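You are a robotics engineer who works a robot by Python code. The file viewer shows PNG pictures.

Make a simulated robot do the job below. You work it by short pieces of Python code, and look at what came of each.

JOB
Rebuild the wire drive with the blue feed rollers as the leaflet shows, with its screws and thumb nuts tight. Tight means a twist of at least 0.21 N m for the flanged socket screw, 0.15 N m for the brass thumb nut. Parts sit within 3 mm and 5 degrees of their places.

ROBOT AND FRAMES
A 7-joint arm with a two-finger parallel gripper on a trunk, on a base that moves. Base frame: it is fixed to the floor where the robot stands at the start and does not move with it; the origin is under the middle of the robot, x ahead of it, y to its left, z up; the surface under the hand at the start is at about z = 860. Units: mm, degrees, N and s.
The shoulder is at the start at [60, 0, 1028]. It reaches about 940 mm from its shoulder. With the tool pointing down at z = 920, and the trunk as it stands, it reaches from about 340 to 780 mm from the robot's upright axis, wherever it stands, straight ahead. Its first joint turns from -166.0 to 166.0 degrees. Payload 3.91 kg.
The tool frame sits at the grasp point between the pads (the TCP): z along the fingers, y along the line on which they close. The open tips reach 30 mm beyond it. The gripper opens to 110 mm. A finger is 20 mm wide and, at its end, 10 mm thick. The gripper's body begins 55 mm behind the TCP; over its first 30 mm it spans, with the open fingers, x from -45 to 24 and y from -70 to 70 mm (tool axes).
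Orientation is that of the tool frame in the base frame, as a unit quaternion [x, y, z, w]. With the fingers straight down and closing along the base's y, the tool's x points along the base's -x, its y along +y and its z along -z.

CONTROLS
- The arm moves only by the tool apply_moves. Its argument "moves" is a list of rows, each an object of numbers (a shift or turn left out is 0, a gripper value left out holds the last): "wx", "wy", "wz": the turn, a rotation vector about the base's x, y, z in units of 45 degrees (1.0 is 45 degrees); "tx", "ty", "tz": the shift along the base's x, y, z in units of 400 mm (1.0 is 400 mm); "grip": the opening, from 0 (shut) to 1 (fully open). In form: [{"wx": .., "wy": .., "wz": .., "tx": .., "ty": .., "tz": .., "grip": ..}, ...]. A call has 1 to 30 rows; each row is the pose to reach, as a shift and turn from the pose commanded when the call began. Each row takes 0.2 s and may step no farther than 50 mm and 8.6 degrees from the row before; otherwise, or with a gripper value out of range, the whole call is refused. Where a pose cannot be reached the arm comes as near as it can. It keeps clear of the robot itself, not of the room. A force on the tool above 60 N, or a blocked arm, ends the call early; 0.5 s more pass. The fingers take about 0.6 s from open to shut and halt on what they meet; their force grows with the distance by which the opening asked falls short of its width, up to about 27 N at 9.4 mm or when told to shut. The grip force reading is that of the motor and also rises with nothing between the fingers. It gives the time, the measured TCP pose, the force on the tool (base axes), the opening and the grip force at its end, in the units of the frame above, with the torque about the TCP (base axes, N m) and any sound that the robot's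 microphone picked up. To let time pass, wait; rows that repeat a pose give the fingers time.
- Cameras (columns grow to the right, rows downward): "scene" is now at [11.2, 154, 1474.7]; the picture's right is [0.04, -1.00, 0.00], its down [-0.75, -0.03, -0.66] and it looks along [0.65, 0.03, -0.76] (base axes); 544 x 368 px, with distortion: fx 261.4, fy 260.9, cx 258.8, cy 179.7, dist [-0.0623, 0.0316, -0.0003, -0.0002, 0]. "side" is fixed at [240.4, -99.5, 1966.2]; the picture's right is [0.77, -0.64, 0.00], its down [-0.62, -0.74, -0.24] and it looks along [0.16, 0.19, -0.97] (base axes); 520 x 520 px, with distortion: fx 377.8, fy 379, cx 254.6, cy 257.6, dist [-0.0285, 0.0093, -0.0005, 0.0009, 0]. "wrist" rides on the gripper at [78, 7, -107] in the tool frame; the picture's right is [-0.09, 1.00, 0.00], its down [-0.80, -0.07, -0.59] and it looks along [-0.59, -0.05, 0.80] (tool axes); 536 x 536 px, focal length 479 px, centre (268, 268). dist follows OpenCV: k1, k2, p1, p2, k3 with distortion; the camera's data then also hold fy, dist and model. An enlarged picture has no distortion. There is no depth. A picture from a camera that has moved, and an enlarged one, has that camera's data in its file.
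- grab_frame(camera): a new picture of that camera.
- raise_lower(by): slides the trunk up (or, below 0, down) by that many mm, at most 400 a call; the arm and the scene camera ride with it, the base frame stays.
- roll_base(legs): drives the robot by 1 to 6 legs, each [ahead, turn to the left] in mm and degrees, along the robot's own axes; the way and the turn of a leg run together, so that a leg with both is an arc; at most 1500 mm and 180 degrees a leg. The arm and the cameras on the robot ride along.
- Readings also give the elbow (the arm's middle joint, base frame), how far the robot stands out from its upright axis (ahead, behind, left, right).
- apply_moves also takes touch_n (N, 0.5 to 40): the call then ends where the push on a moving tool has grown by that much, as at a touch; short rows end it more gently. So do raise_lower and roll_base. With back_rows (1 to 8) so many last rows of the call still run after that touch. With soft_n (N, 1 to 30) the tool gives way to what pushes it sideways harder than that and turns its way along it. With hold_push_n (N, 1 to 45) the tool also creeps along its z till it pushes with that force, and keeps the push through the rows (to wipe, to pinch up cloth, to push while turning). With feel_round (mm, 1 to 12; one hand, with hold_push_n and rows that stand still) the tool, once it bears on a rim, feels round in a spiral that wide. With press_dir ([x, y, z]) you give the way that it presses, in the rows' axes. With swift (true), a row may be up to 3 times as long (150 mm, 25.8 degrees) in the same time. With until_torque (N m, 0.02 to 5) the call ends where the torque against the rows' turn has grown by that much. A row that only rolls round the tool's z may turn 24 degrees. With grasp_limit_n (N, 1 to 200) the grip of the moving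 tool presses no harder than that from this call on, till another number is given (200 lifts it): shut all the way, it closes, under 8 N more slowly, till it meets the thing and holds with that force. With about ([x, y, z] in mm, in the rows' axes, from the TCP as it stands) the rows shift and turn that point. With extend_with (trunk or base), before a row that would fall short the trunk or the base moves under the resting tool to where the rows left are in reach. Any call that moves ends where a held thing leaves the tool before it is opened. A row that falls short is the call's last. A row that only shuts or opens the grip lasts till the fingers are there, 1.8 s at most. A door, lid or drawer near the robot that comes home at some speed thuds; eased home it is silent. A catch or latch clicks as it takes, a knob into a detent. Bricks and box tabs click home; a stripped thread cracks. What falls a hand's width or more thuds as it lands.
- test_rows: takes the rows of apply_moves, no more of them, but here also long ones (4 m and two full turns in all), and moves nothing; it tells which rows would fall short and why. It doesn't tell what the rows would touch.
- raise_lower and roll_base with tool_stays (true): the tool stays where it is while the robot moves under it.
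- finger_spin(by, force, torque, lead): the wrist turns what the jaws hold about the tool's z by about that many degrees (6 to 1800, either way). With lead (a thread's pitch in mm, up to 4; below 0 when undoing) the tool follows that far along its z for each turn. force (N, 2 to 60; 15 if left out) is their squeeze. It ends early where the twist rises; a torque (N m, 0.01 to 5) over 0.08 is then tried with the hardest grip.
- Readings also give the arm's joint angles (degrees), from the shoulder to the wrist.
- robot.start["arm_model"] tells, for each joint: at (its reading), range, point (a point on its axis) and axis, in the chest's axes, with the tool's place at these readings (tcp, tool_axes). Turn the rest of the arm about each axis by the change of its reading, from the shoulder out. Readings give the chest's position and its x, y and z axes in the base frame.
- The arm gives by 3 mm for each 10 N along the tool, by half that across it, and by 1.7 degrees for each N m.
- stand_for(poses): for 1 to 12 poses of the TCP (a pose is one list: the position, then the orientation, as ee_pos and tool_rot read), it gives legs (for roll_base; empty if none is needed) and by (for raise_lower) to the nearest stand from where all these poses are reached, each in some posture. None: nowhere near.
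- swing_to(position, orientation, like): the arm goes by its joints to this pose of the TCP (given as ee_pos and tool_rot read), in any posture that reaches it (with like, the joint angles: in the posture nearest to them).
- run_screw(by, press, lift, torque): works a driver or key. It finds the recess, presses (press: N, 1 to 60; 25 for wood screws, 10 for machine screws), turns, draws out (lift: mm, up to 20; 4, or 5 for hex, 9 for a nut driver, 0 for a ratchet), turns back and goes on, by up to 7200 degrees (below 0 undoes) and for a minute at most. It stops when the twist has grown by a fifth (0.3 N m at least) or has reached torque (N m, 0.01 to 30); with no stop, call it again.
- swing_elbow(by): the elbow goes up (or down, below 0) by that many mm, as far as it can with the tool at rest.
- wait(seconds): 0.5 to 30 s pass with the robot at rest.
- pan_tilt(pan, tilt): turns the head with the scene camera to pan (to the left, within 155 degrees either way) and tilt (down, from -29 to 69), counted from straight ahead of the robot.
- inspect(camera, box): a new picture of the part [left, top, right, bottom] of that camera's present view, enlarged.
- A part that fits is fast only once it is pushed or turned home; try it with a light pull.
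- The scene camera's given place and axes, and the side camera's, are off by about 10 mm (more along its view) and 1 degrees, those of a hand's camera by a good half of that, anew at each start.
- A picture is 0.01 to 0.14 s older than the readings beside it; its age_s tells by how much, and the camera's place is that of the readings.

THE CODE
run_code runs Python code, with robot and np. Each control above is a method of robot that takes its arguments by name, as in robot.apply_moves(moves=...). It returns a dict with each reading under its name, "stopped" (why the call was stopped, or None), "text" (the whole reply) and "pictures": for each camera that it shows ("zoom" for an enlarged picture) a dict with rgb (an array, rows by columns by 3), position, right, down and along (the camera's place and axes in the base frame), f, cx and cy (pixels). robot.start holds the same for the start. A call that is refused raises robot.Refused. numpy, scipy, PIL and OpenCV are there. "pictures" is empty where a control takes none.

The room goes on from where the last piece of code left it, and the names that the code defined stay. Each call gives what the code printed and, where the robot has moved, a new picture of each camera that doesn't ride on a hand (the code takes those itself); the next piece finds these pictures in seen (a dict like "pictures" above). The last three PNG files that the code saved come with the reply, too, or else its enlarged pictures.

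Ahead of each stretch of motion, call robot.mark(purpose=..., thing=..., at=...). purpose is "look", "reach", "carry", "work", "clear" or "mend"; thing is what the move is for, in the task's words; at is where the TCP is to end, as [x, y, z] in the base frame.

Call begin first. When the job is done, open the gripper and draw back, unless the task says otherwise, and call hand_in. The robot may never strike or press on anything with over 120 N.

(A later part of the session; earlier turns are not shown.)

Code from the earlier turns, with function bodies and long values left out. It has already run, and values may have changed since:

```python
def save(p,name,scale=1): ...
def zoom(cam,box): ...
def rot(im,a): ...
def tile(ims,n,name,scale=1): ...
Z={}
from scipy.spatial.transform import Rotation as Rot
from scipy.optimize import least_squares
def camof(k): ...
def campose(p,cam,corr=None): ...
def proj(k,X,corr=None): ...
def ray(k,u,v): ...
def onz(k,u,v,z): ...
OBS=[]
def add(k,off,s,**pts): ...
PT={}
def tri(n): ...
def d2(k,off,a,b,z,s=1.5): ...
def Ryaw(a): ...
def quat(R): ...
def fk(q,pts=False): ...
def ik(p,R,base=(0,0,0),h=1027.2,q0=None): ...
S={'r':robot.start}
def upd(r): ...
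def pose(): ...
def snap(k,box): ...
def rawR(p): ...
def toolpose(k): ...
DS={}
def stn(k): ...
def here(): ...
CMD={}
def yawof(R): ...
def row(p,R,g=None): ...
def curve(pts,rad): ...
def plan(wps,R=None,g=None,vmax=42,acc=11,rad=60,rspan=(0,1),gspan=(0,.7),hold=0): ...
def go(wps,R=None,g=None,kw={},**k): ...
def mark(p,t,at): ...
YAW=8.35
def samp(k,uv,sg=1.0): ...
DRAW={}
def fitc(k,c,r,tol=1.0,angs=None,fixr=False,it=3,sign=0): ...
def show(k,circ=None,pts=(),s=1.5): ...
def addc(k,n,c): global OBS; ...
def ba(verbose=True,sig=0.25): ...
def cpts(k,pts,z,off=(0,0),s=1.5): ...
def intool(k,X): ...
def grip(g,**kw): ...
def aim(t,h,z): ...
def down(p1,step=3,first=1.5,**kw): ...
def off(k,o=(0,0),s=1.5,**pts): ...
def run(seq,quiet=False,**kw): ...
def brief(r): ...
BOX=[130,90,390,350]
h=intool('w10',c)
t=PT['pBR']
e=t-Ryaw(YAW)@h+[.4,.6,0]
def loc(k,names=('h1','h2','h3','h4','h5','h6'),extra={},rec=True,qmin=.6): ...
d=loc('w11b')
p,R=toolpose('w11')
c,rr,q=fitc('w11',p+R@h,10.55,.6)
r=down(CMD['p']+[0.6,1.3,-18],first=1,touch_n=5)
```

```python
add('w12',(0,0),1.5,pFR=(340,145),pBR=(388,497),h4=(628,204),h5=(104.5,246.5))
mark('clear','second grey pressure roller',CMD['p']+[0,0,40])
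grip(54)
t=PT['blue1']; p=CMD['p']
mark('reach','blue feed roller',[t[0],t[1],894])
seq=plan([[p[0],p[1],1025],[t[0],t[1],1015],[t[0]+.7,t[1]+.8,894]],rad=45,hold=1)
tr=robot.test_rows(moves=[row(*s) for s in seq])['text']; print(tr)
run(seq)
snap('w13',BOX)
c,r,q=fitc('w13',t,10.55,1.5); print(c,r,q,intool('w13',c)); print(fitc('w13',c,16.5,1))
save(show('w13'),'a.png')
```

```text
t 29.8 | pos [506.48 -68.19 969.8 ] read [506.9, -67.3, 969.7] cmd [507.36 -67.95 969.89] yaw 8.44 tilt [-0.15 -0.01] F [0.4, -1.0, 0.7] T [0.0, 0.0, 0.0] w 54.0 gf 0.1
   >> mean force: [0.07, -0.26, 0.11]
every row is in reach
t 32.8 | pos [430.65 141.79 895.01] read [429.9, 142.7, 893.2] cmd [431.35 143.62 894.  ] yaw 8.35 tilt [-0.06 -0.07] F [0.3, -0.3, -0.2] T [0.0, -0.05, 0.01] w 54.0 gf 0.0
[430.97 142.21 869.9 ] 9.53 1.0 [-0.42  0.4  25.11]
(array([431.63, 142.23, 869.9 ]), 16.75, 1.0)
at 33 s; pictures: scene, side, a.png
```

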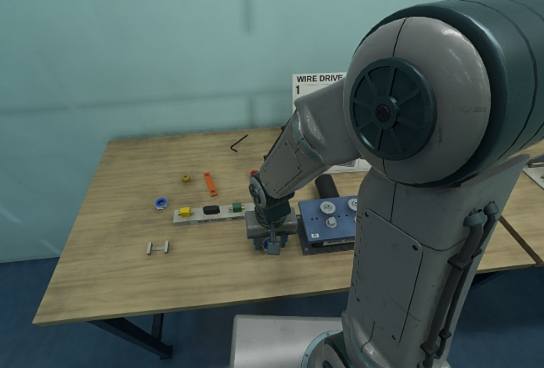

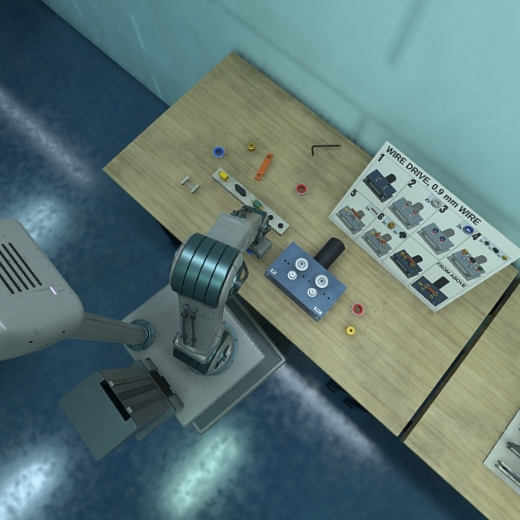

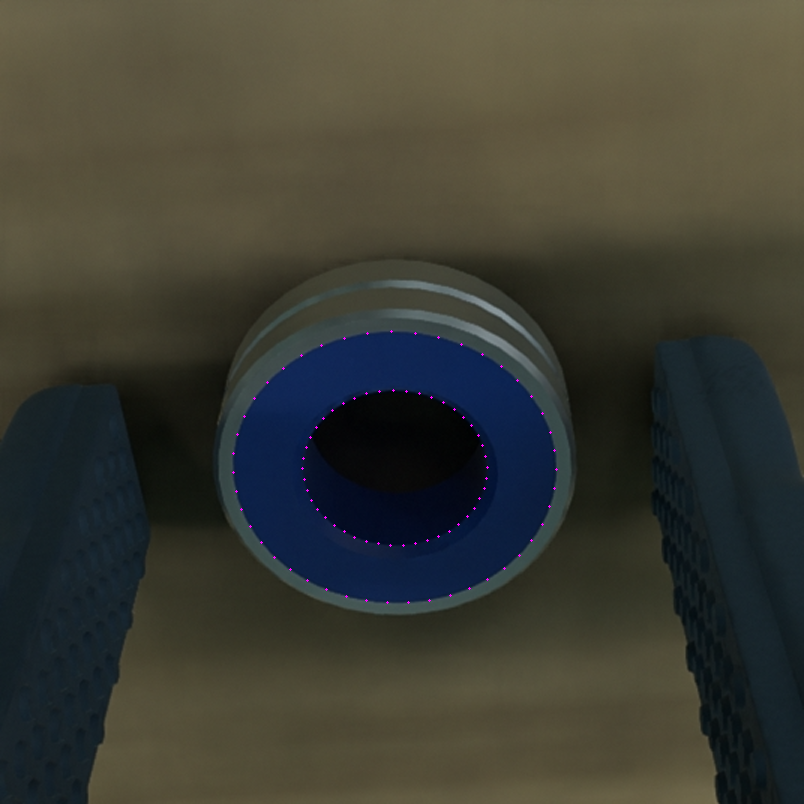

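```python
addc('w13','blue1',DRAW['w13'][-1][0])
r=grip(0); assert 33<r['width']<38
snap('w14',BOX); p,R=toolpose('w14'); c,rr,q=fitc('w14',p+R@[-.5,-.1,23.9],16.6,1.0,sign=1); h=intool('w14',c); print(h,rr,q)
t=PT['pFR']; p=CMD['p']; e=t-Ryaw(YAW)@h+[.8,1.5,0]
mark('carry','blue feed roller',[e[0],e[1],970])
go([[p[0],p[1],1020],[e[0],e[1],1035],[e[0],e[1],987]],rad=42,hold=1)
snap('w15',BOX); snap('w15b',[60,60,460,460])
d=loc('w15b')
p,R=toolpose('w15'); c,rr,q=fitc('w15',p+R@h,16.6,.6,sign=1); print(intool('w15',c),rr,q,'err',t-(c+d))
tile([show('w15',pts=[t-d]),show('w15b')],2,'a.png')
```

```text
t 33.6 | pos [430.58 141.88 895.44] read [429.9, 142.8, 893.6] cmd [431.35 143.62 894.  ] yaw 8.34 tilt [-0.04 -0.06] F [0.6, 0.1, 0.2] T [0.01, -0.01, 0.03] w 35.2 gf 26.6
   >> mean force: [-0.13, -0.21, 0.41]
[-0.24 -0.09 23.9 ] 16.57 1.0
t 36.7 | pos [468.3  -74.22 988.68] read [468.2, -75.2, 987.6] cmd [468.83 -73.84 987.  ] yaw 8.35 tilt [-0.09 -0.02] F [0.6, 0.4, -0.7] T [-0.04, 0.01, 0.01] w 35.2 gf 26.7
   h3 [-0.48  1.84  0.  ] 2.73 0.83
true-read [ 0.56 -1.64 -0.19] rms 0.5010299327277561
[-0.29 -0.08 23.9 ] 16.57 1.0 err [-0.84  0.51 -6.14]
at 37 s; pictures: scene, side, a.png
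```

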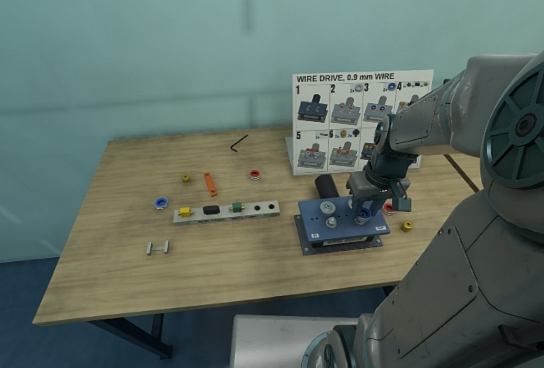

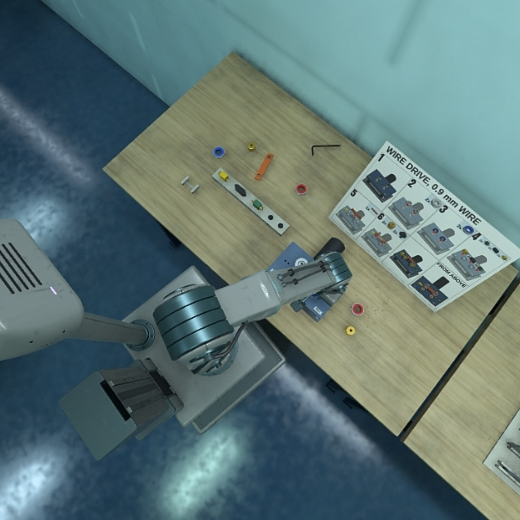

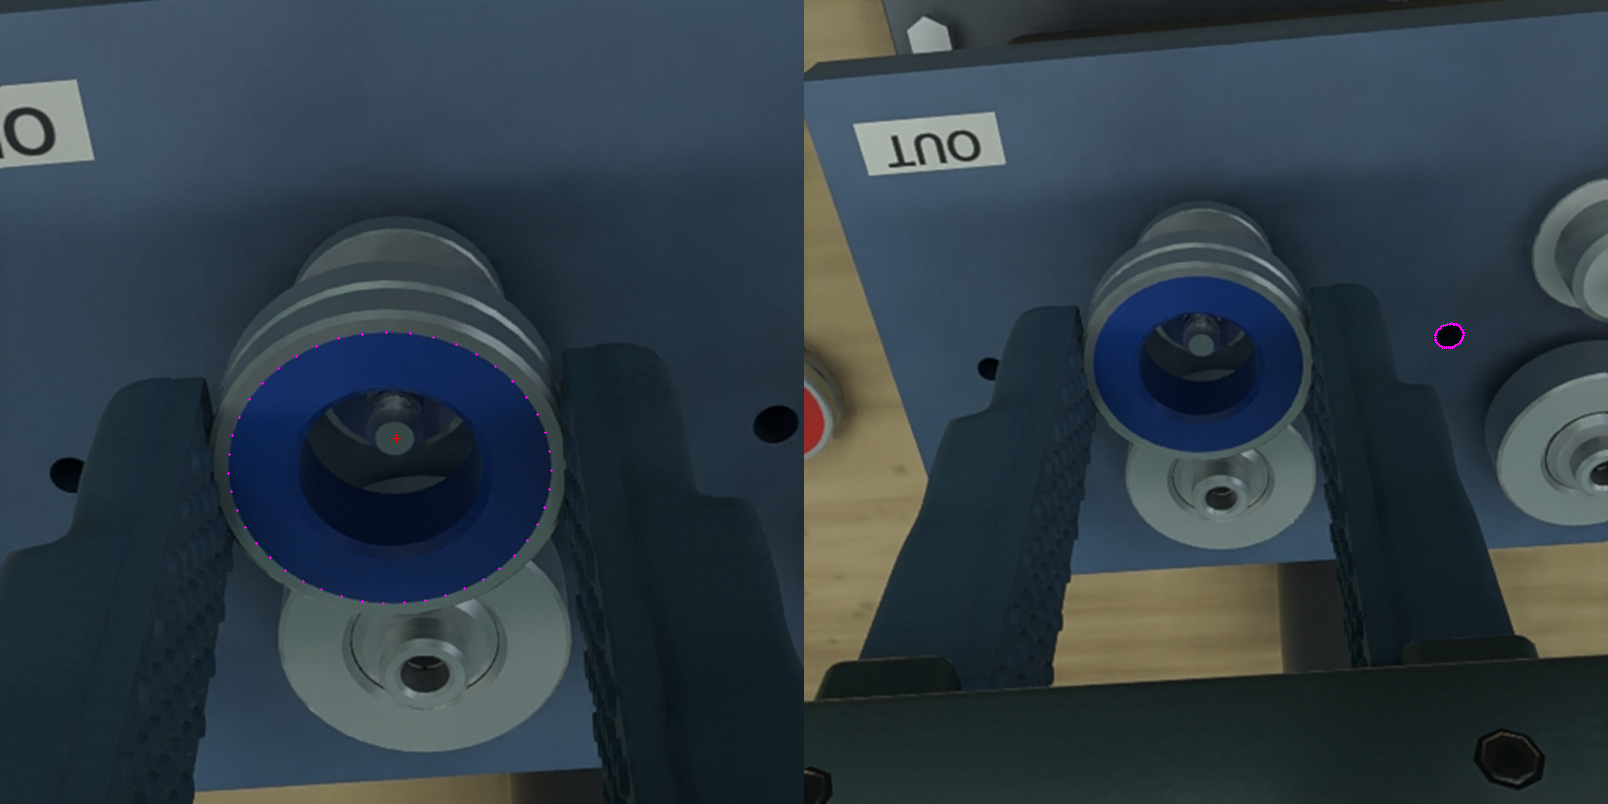

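```python
add('w15',(0,0),1.5,pFR=(394,439),pBR=(425,676),h4=(775.5,424))
ba(sig=0.6)
d=DS[stn('w15')]; print(d)
snap('sc15',[335,190,395,231])
p,R=toolpose('w15'); c,rr,q=fitc('w15',p+R@h,16.6,.6,sign=1); print(c+d,rr,q)
print('post in scene',onz('sc15',*proj('sc15',PT['pFL']),PT['pFL'][2]))
ds=loc('sc15',rec=False)
c2,r2,q2=fitc('sc15',c+d-ds,16.6,1.0,sign=1,angs=np.arange(150,400,4)); print(c2+ds,r2,q2)
print(PT['pFR'])
for k in ['w8','w12']:
    p,R=toolpose(k); print(k,p+DS[stn(k)])
save(show('sc15',s=2),'a.png')
```

```text
res si_drive cFL [-0.01 -2.71]
  res w15 h4 [-104.73    7.06]
{'scene': array([ 2.06, -8.07,  3.6 ,  0.48, -0.27,  0.76]), 'side': array([-0.64, -1.84, -3.26,  0.21, -0.04, -0.33]), 'wrist': array([ 3.04, -5.7 , -1.13,  0.41,  0.32, -0.04])} {'fw': 9.52, 'fz': 29.74, 'fb': 0.88} 7.044598138213332
station offsets max [0.81 1.1  0.72]
{'bBL': [514.0, 65.3, 871.5], 'bFL': [419.6, 51.0, 870.8], 'barF': [668.6, 344.1, 865.8], 'barN': [602.6, 315.3, 865.8], 'blue1': [429.7, 143.3, 871.8], 'blue2': [553.2, 459.8, 871.8], 'cBL': [523.3, 71.3, 932.6], 'cBR': [552.4, -126.4, 932.6], 'cFL': [409.0, 54.8, 932.6], 'cFR': [437.8, -143.0, 932.6], 'grey1': [370.7, 545.9, 871.8], 'grey2': [731.3, 374.7, 871.8], 'h1': [469.4, 41.3, 932.6], 'h2': [471.2, 29.4, 932.6], 'h3': [479.3, -26.0, 932.6], 'h4': [482.1, -45.7, 932.6], 'h5': [490.1, -99.2, 932.6], 'h6': [492.5, -115.1, 932.6], 'nut1': [646.2, 406.3, 883.1], 'nut2': [491.7, -224.7, 883.1], 'pBL': [494.5, 2.6, 954.4], 'pBR': [504.8, -68.8, 954.4], 'pFL': [456.9, -3.0, 960.1], 'pFR': [467.3, -74.3, 960.1], 'rBL': [521.8, 410.0, 880.3], 'rBR': [563.7, 122.7, 880.2], 'rFL': [482.3, 404.2, 880.3], 'rFR': [524.3, 117.0, 880.2], 'red1': [673.6, 192.8, 871.8], 'red2': [551.4, -194.7, 871.8], 's1': [535.2, 179.3, 887.3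], 's2': [541.1, 139.5, 887.3]}
[ 0.75 -0.36 -0.54]
[469.48 -74.65 964.24] 16.67 1.0
post in scene [456.87  -3.   960.09]
   h3 [-0.13 -0.39  0.  ] 2.79 0.86
   h4 [-0.01 -0.48  0.  ] 2.77 0.88
true-read [ 0.12  0.39 -0.08] rms 0.22392545720742452
[469.36 -75.73 964.24] 16.45 0.73
[467.29 -74.3  960.1 ]
w8 [494.63   2.35 969.51]
w12 [507.02 -68.47 970.63]
at 37 s; pictures: a.png
```

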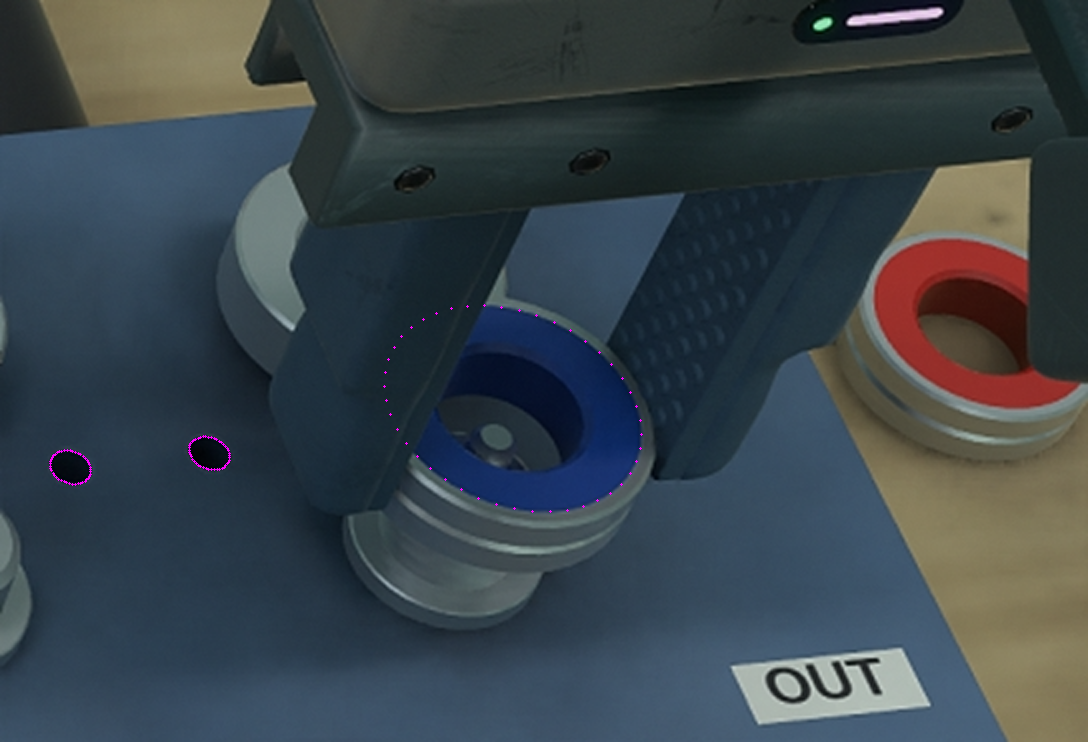

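```python
OBS[:]=[o for o in OBS if not(o[0]=='w15' and o[1]=='h4')]
add('sc15',(0,0),2,pFR=(496.5,437.5)); loc('sc15')
ba(sig=0.6)
def stereo(L):
    A=np.zeros((3,3));b=np.zeros(3);rs=[]
    for k,uv,d in L:
        o,v=ray(k,*uv);o=o+d;M=np.eye(3)-np.outer(v,v);A+=M;b+=M@o;rs.append((o,M))
    X=np.linalg.solve(A,b);return X,max(np.linalg.norm(M@(X-o)) for o,M in rs)
d=DS[stn('w15')]; ds=loc('sc15',extra={'pFR':(496.5*.75,437.5*.75)},rec=False)
p,R=toolpose('w15'); c,rr,q=fitc('w15',p+R@[.5,-.1,22.3],16.5,.8,sign=1); print(c+d,rr,q)
c2,r2,q2=fitc('sc15',c+d-ds,16.5,1.0,sign=1,angs=np.arange(150,400,4)); print(c2+ds,r2,q2)
X,e=stereo([('w15',proj('w15',c),d),('sc15',proj('sc15',c2),ds)]); print(X,e,intool('w15',X-d),'err',PT['pFR']-X)
```

```text
h3 [-0.13 -0.39  0.  ] 2.79 0.86
   h4 [-0.01 -0.48  0.  ] 2.77 0.88
true-read [ 0.12  0.39 -0.08] rms 0.22392545720742452
  res si_drive cFL [-0.01 -2.73]
{'scene': array([ 1.92, -7.76,  4.42,  0.49, -0.27,  0.76]), 'side': array([-0.41, -1.83, -2.58,  0.21, -0.04, -0.34]), 'wrist': array([ 3.01, -5.89, -0.36,  0.41,  0.33, -0.04])} {'fw': 9.48, 'fz': 29.96, 'fb': 0.73} 0.5759649786931712
station offsets max [0.78 1.11 0.53]
{'bBL': [514.3, 65.4, 870.6], 'bFL': [420.0, 51.0, 870.0], 'barF': [668.9, 344.2, 865.0], 'barN': [603.0, 315.4, 865.0], 'blue1': [430.0, 143.3, 871.0], 'blue2': [553.6, 459.9, 871.0], 'cBL': [523.7, 71.4, 931.8], 'cBR': [552.8, -126.4, 931.8], 'cFL': [409.4, 54.8, 931.8], 'cFR': [438.2, -143.0, 931.8], 'grey1': [371.0, 546.0, 871.0], 'grey2': [731.7, 374.8, 871.0], 'h1': [469.8, 41.3, 931.8], 'h2': [471.6, 29.5, 931.8], 'h3': [479.7, -25.9, 931.8], 'h4': [482.6, -45.8, 931.8], 'h5': [490.5, -99.3, 931.8], 'h6': [492.9, -115.1, 931.8], 'nut1': [646.6, 406.4, 882.2], 'nut2': [492.1, -224.8, 882.2], 'pBL':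 [494.9, 2.6, 953.6], 'pBR': [505.2, -68.8, 953.6], 'pFL': [457.3, -3.0, 959.2], 'pFR': [467.7, -74.3, 959.2], 'rBL': [522.1, 410.0, 879.5], 'rBR': [564.1, 122.7, 879.4], 'rFL': [482.7, 404.3, 879.5], 'rFR': [524.7, 117.1, 879.4], 'red1': [674.0, 192.9, 871.0], 'red2': [551.8, -194.7, 871.0], 's1': [535.5, 179.3, 886.5], 's2': [541.5, 139.5, 886.5]}
   h3 [-0.08 -0.27  0.  ] 2.79 0.87
   h4 [-0.08 -0.25  0.  ] 2.77 0.88
true-read [ 0.12  0.26 -0.07] rms 0.1172174964777561
[467.91 -74.64 966.19] 16.37 1.0
[467.88 -74.52 966.19] 16.35 0.75
[468.07 -74.64 965.93] 0.008364813518754056 [ 0.58 -0.   22.55] err [-0.37  0.32 -6.7 ]
at 37 s; pictures: none, as the robot has not moved
```

```python
r=down(CMD['p']+[-0.4,0.35,-21],first=2,touch_n=5)
tile([snap('w16',BOX),snap('sc16',[335,190,395,231])],2,'a.png',1.5)
```

```text
t 39.0 | pos [467.21 -73.25 971.  ] read [467.3, -73.5, 969.6] cmd [468.43 -73.49 970.32] yaw 8.33 tilt [-0.14 -0.13] F [0.0, -0.6, 0.7] T [0.01, 0.03, 0.0] w 35.2 gf 26.5
   >> stopped in row 8: the force on the tool changed by as much as was asked; the commanded pose now lies on the row's line, as far along as the tool got
at 39 s; pictures: scene, side, a.png
```

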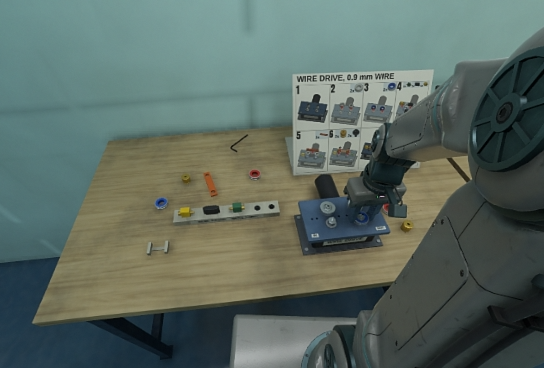

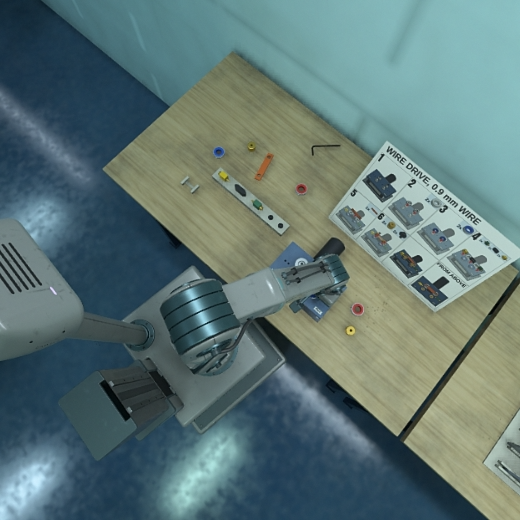

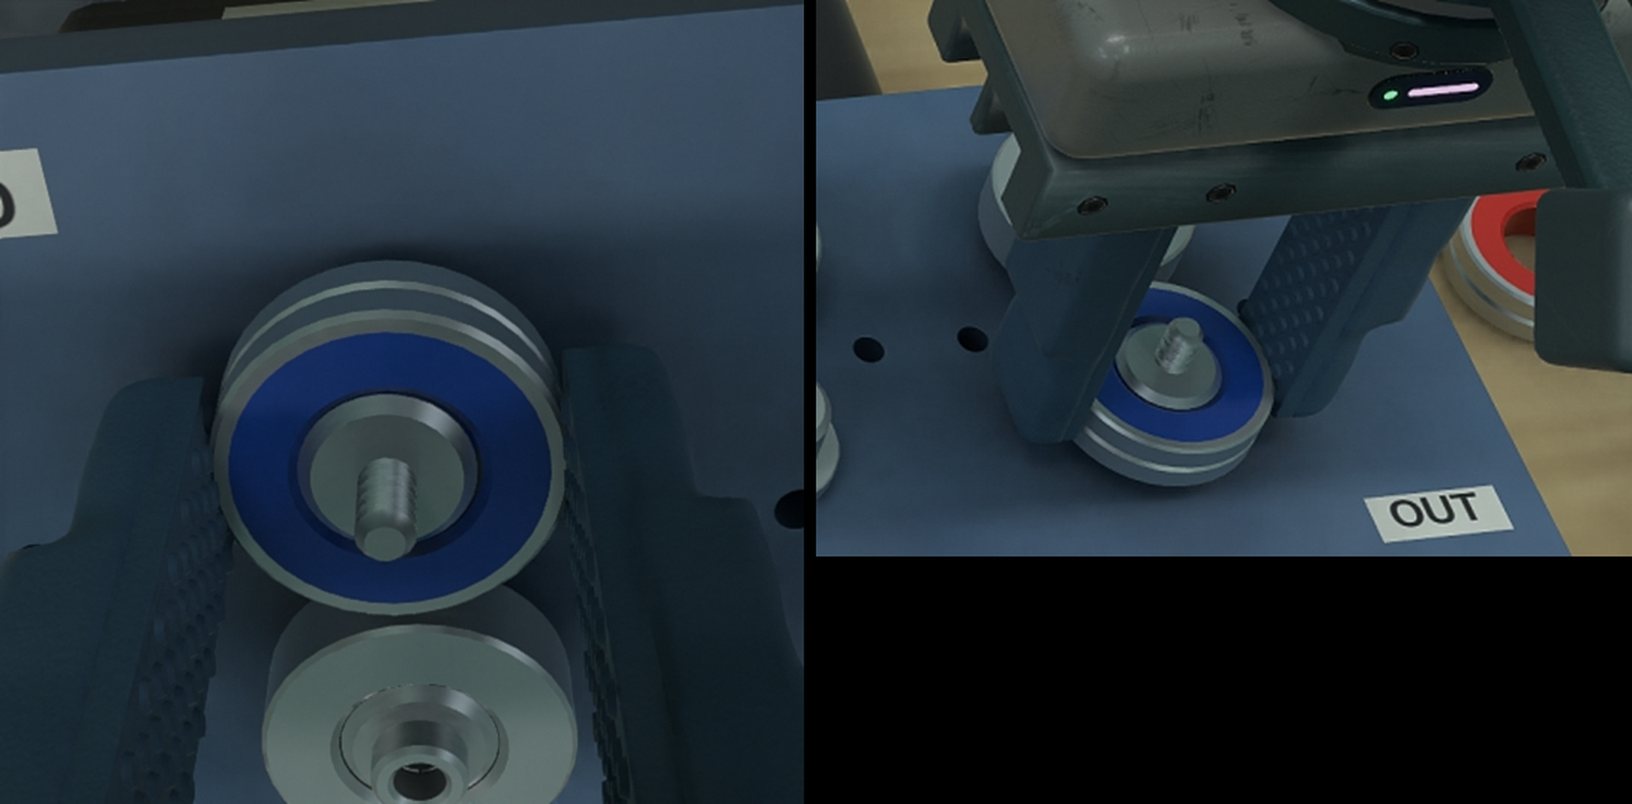

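```python
add('w16',(0,0),1.5,pFR=(385,543),pBR=(419,783))
mark('clear','blue feed roller',CMD['p']+[0,0,40])
grip(54)
t=PT['blue2']; p=CMD['p']
mark('reach','second blue feed roller',[t[0],t[1],894])
go([[p[0],p[1],1035],[t[0],t[1],985],[t[0]+.7,t[1]+.2,894]],rad=45,hold=1)
snap('w17',BOX)
c,rr,q=fitc('w17',t,16.4,1.5,sign=1); h=intool('w17',c); print(c,rr,q,h)
save(show('w17'),'a.png')
assert q>.8 and np.abs(h[:2]).max()<2.5
addc('w17','blue2',c)
r=grip(0); assert 33<r['width']<38
def held(k,h0,r0,**kw):
    p,R=toolpose(k); c,rr,q=fitc(k,p+R@np.array(h0,float),r0,1.0,**kw); o=campose(Z[k],'wrist')[0]; c=o+(c-o)*r0/rr
    h=intool(k,c); print('held',h,rr,q); return h,c
snap('w18',BOX); h,c=held('w18',[h[0],0,h[2]],16.41,sign=1)
t=PT['pFL']; p=CMD['p']; e=t-Ryaw(YAW)@h+[.3,.7,0]
mark('carry','second blue feed roller',[e[0],e[1],970])
go([[p[0],p[1],990],[e[0],e[1],1045],[e[0],e[1],987]],rad=42,hold=1)
snap('w19',BOX); snap('w19b',[60,60,460,460])
d=loc('w19b'); h,c=held('w19',h,16.41,sign=1); print('err',t-(c+d))
tile([show('w19',pts=[t-d,PT['pBL']-d]),show('w19b')],2,'a.png')
```

```text
t 39.6 | pos [467.21 -73.14 970.9 ] read [467.3, -73.4, 969.4] cmd [468.43 -73.49 970.32] yaw 8.33 tilt [-0.14 -0.12] F [0.8, 0.0, 0.2] T [0.02, -0.04, -0.03] w 54.1 gf 0.0
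   >> mean force: [0.28, -0.31, 0.37]
t 44.1 | pos [552.63 460.72 893.56] read [552.9, 460.8, 892.7] cmd [554.27 460.05 894.  ] yaw 8.37 tilt [-0.17 -0.12] F [0.3, 0.6, 0.1] T [0.0, 0.0, -0.01] w 54.1 gf 0.2
[552.8  460.61 871.02] 16.46 1.0 [-0.22 -0.09 22.53]
t 45.1 | pos [552.73 460.98 893.55] read [553.1, 461.1, 892.7] cmd [554.27 460.05 894.  ] yaw 8.37 tilt [-0.17 -0.14] F [0.3, 0.4, 1.1] T [0.02, 0.0, 0.01] w 35.6 gf 27.2
   >> mean force: [0.01, -0.66, 0.29]
held [ 0.06 -0.01 22.46] 16.42 1.0
t 49.1 | pos [457.32  -2.08 987.11] read [457.7, -3.0, 986.5] cmd [457.63  -2.28 987.  ] yaw 8.32 tilt [-0.13 -0.19] F [-1.4, 0.6, 0.5] T [0.0, 0.02, 0.02] w 35.6 gf 26.7
   h1 [0.13 0.56 0.  ] 2.69 0.9
   h4 [0.12 0.44 0.  ] 2.66 0.83
true-read [-0.03 -0.47 -0.14] rms 0.10231880774777584
held [ 0.08 -0.   22.38] 16.42 1.0
err [ 0.11 -0.35 -5.35]
at 49 s; pictures: scene, side, a.png
```

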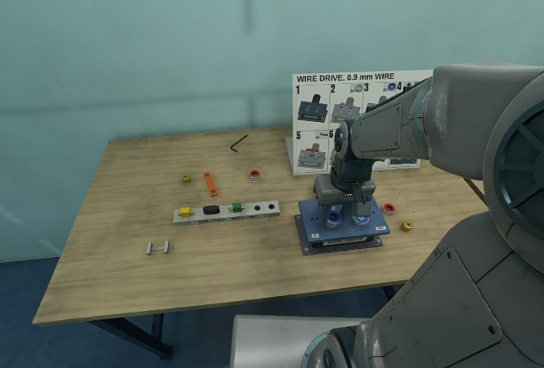

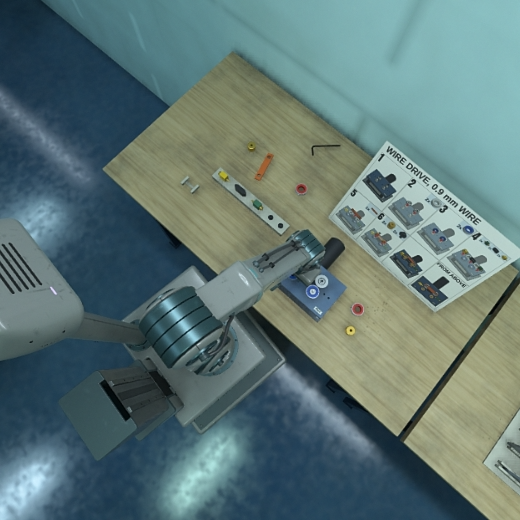

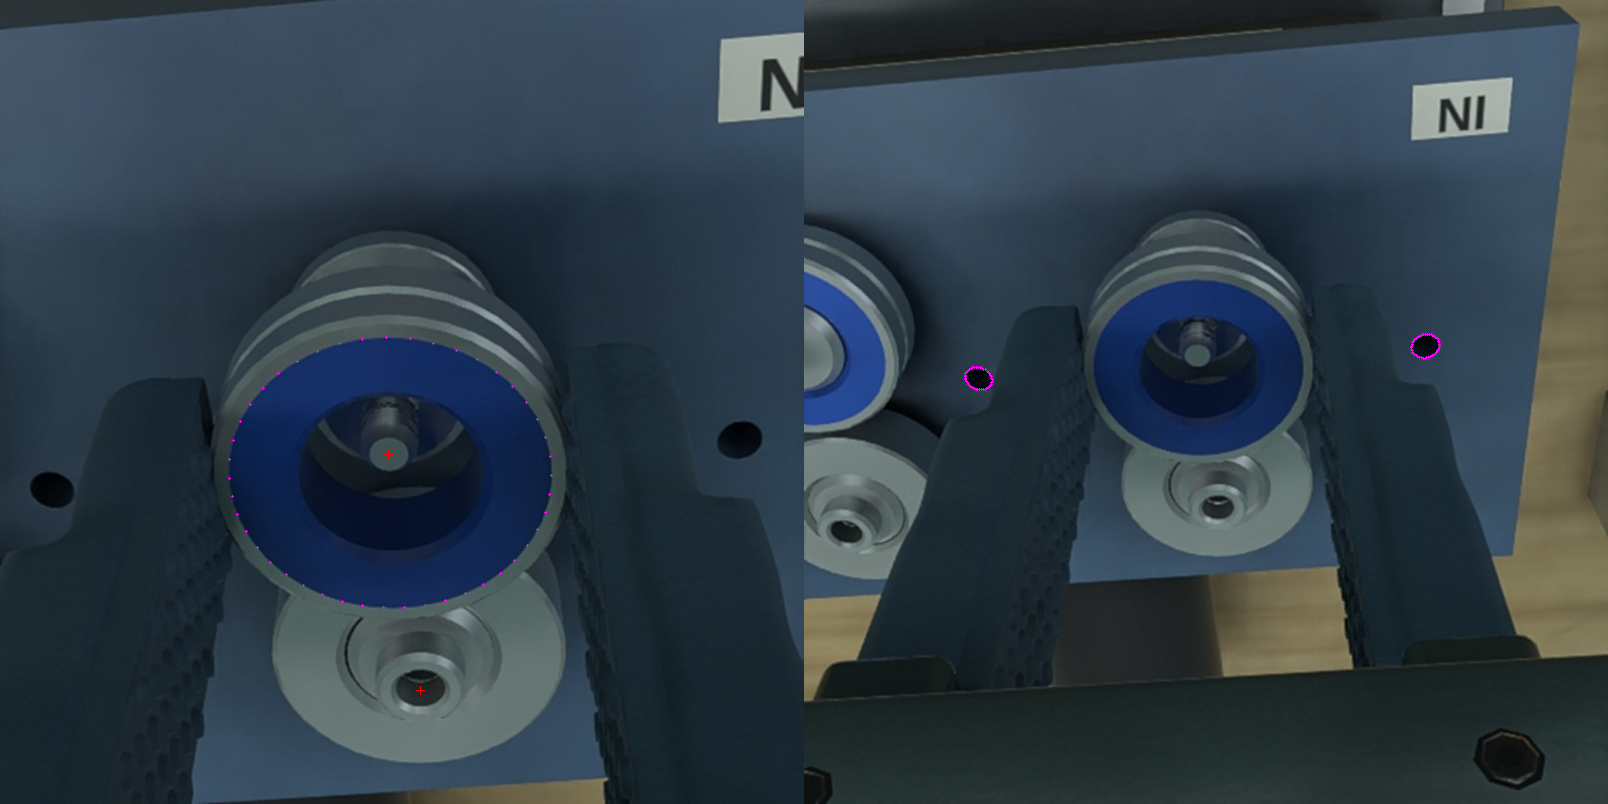

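```python
add('w19',(0,0),1.5,pFL=(388.5,454),pBL=(420.5,690)); add('w19b',(804,0),1.5,cFL=(1579,24),cBL=(1512,554),pBR=(843,533))
r=down(CMD['p']+[0.1,-0.35,-20],first=2,touch_n=5)
tile([snap('w20',BOX),snap('sc20',[305,195,365,236]),snap('sc20r',[172,192,252,246]),snap('si20r',[210,165,270,225])],2,'a.png',1.5)
def cen(k,o,pts,z):
    return proj(k,np.mean([onz(k,(u-o[0])/1.5,(v-o[1])/1.5,z) for u,v in pts],0))
G={'yel':[('w1c',(0,804),[(505,1067),(632,1041),(633,1118),(508,1147)]),('si_rack',(780,0),[(886,182),(938,224),(914,252),(860,210)])],
'grn':[('w1b',(804,0),[(1358,231),(1468,208),(1482,283),(1374,305)]),('si_rack',(780,0),[(1181,426),(1229,465),(1202,495),(1153,456)])],
'blk':[('w1c',(0,804),[(89,1191),(127,1161),(272,1130),(312,1142),(314,1166),(276,1195),(134,1227),(91,1214)]),('si_rack',(780,0),[(1001,295),(1027,298),(1084,346),(1094,371),(1084,382),(1059,377),(1000,329),(992,305)])]}
for n,L in G.items():
    X,e=stereo([(k,cen(k,o,pts,900),DS.get(stn(k),0)) for k,o,pts in L]); PT[n]=X
    k,o,pts=L[0]; P=np.array([onz(k,(u-o[0])/1.5,(v-o[1])/1.5,X[2]) for u,v in pts])
    print(n,X,e,((P-P.mean(0))@Rot.from_euler('z',YAW,degrees=True).as_matrix())[:,:2].round(1).tolist())
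for a,b in (('h1','h6'),('rFL','rFR'),('rBL','rBR'),('pBL','pBR'),('pFL','pFR')):
    v=PT[a]-PT[b]; print(a,b,np.degrees(np.arctan2(-v[0],v[1])),np.linalg.norm(v))
print(S['r']['joint angles'])
```

```text
t 51.2 | pos [456.57  -2.21 970.12] read [457.0, -2.5, 969.9] cmd [457.73  -2.63 970.  ] yaw 8.38 tilt [-0.05 -0.15] F [1.0, -0.4, 0.5] T [0.02, 0.02, -0.01] w 35.6 gf 26.8
   >> stopped in row 7: the force on the tool changed by as much as was asked; the commanded pose now lies on the row's line, as far along as the tool got
yel [508.96 374.3  897.54] 0.18135980578181168 [[-8.0, -12.0], [-7.5, 11.6], [7.7, 12.1], [7.9, -11.7]]
grn [527.87 233.91 902.23] 0.5987787537061233 [[-8.6, -11.6], [-8.1, 11.7], [8.6, 11.6], [8.1, -11.7]]
blk [517.62 303.26 902.78] 0.1650695372351953 [[-2.6, -21.7], [-6.8, -13.7], [-6.4, 14.2], [-2.3, 21.5], [2.6, 21.6], [6.7, 13.9], [6.7, -13.9], [2.1, -21.9]]
h1 h6 8.405031030143524 158.14670440207254
rFL rFR 8.326241491014942 290.2869670256273
rBL rBR 8.317173971471238 290.38494227612506
pBL pBR 8.258869941317233 72.1404729175714
pFL pFR 8.317495888428637 72.07165229646132
[-7.5, 0.1, -7.9, 137.5, -0.2, 42.5, -8.5]
at 51 s; pictures: scene, side, a.png
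```

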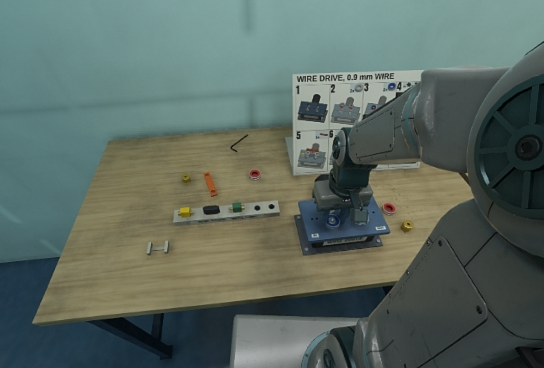

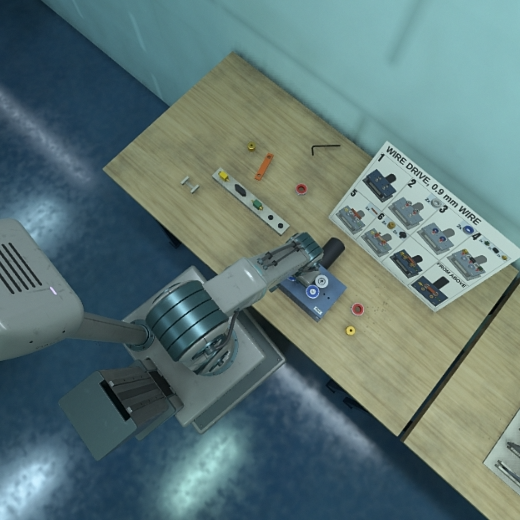

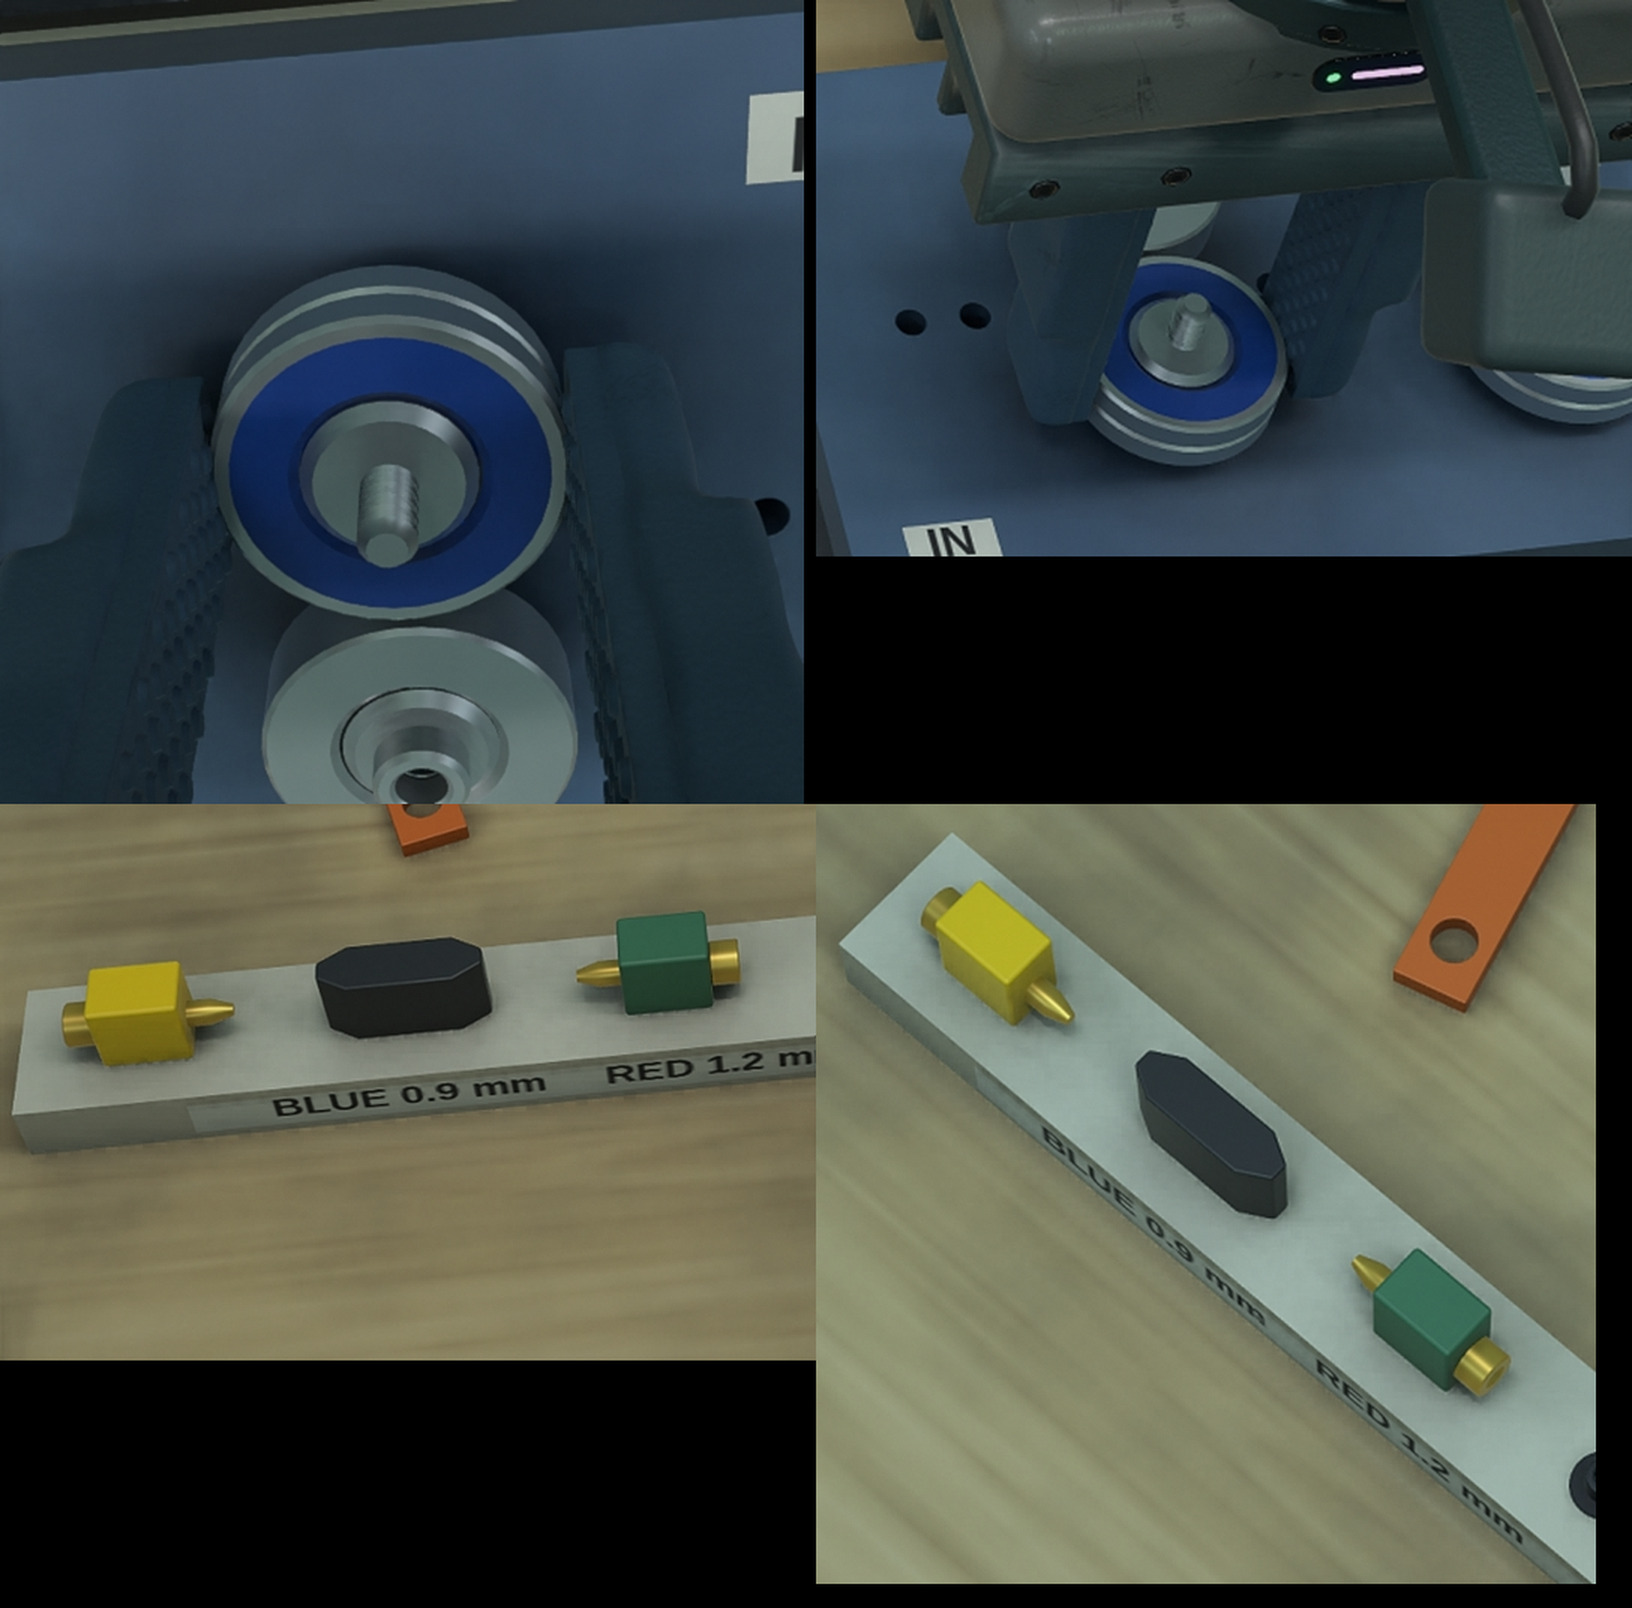

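```python
add('w20',(0,0),1.5,pFL=(386,550),pBL=(422,788))
mark('clear','second blue feed roller',CMD['p']+[0,0,40])
grip(48)
RD=Rot.from_euler('z',YAW,degrees=True).as_matrix()
t=PT['grn']; p=CMD['p']
mark('reach','green wire guide',[t[0],t[1],917])
go([[p[0],p[1],1025],[t[0],t[1],1010],[t[0]+.5,t[1]+.3,942]],Ryaw(YAW+90),34,rad=45,rspan=(.1,.9),gspan=(.2,1),hold=1)
tile([snap('w21',BOX),snap('w21b',[0,0,536,536]),snap('sc21',[205,180,285,234])],2,'a.png',1.5)
```

```text
t 51.8 | pos [456.46  -2.09 970.02] read [457.0, -2.4, 969.8] cmd [457.73  -2.63 970.  ] yaw 8.39 tilt [-0.05 -0.14] F [0.5, 0.1, 0.6] T [-0.01, 0.0, 0.03] w 47.4 gf 0.1
   >> mean force: [-0.09, 0.06, 0.25]
t 55.6 | pos [526.68 234.48 942.1 ] read [528.6, 235.8, 941.2] cmd [528.37 234.21 942.  ] yaw 98.44 tilt [ 0.06 -0.15] F [0.0, 0.1, 0.9] T [0.02, 0.0, 0.03] w 34.7 gf 0.0
at 56 s; pictures: scene, side, a.png
```

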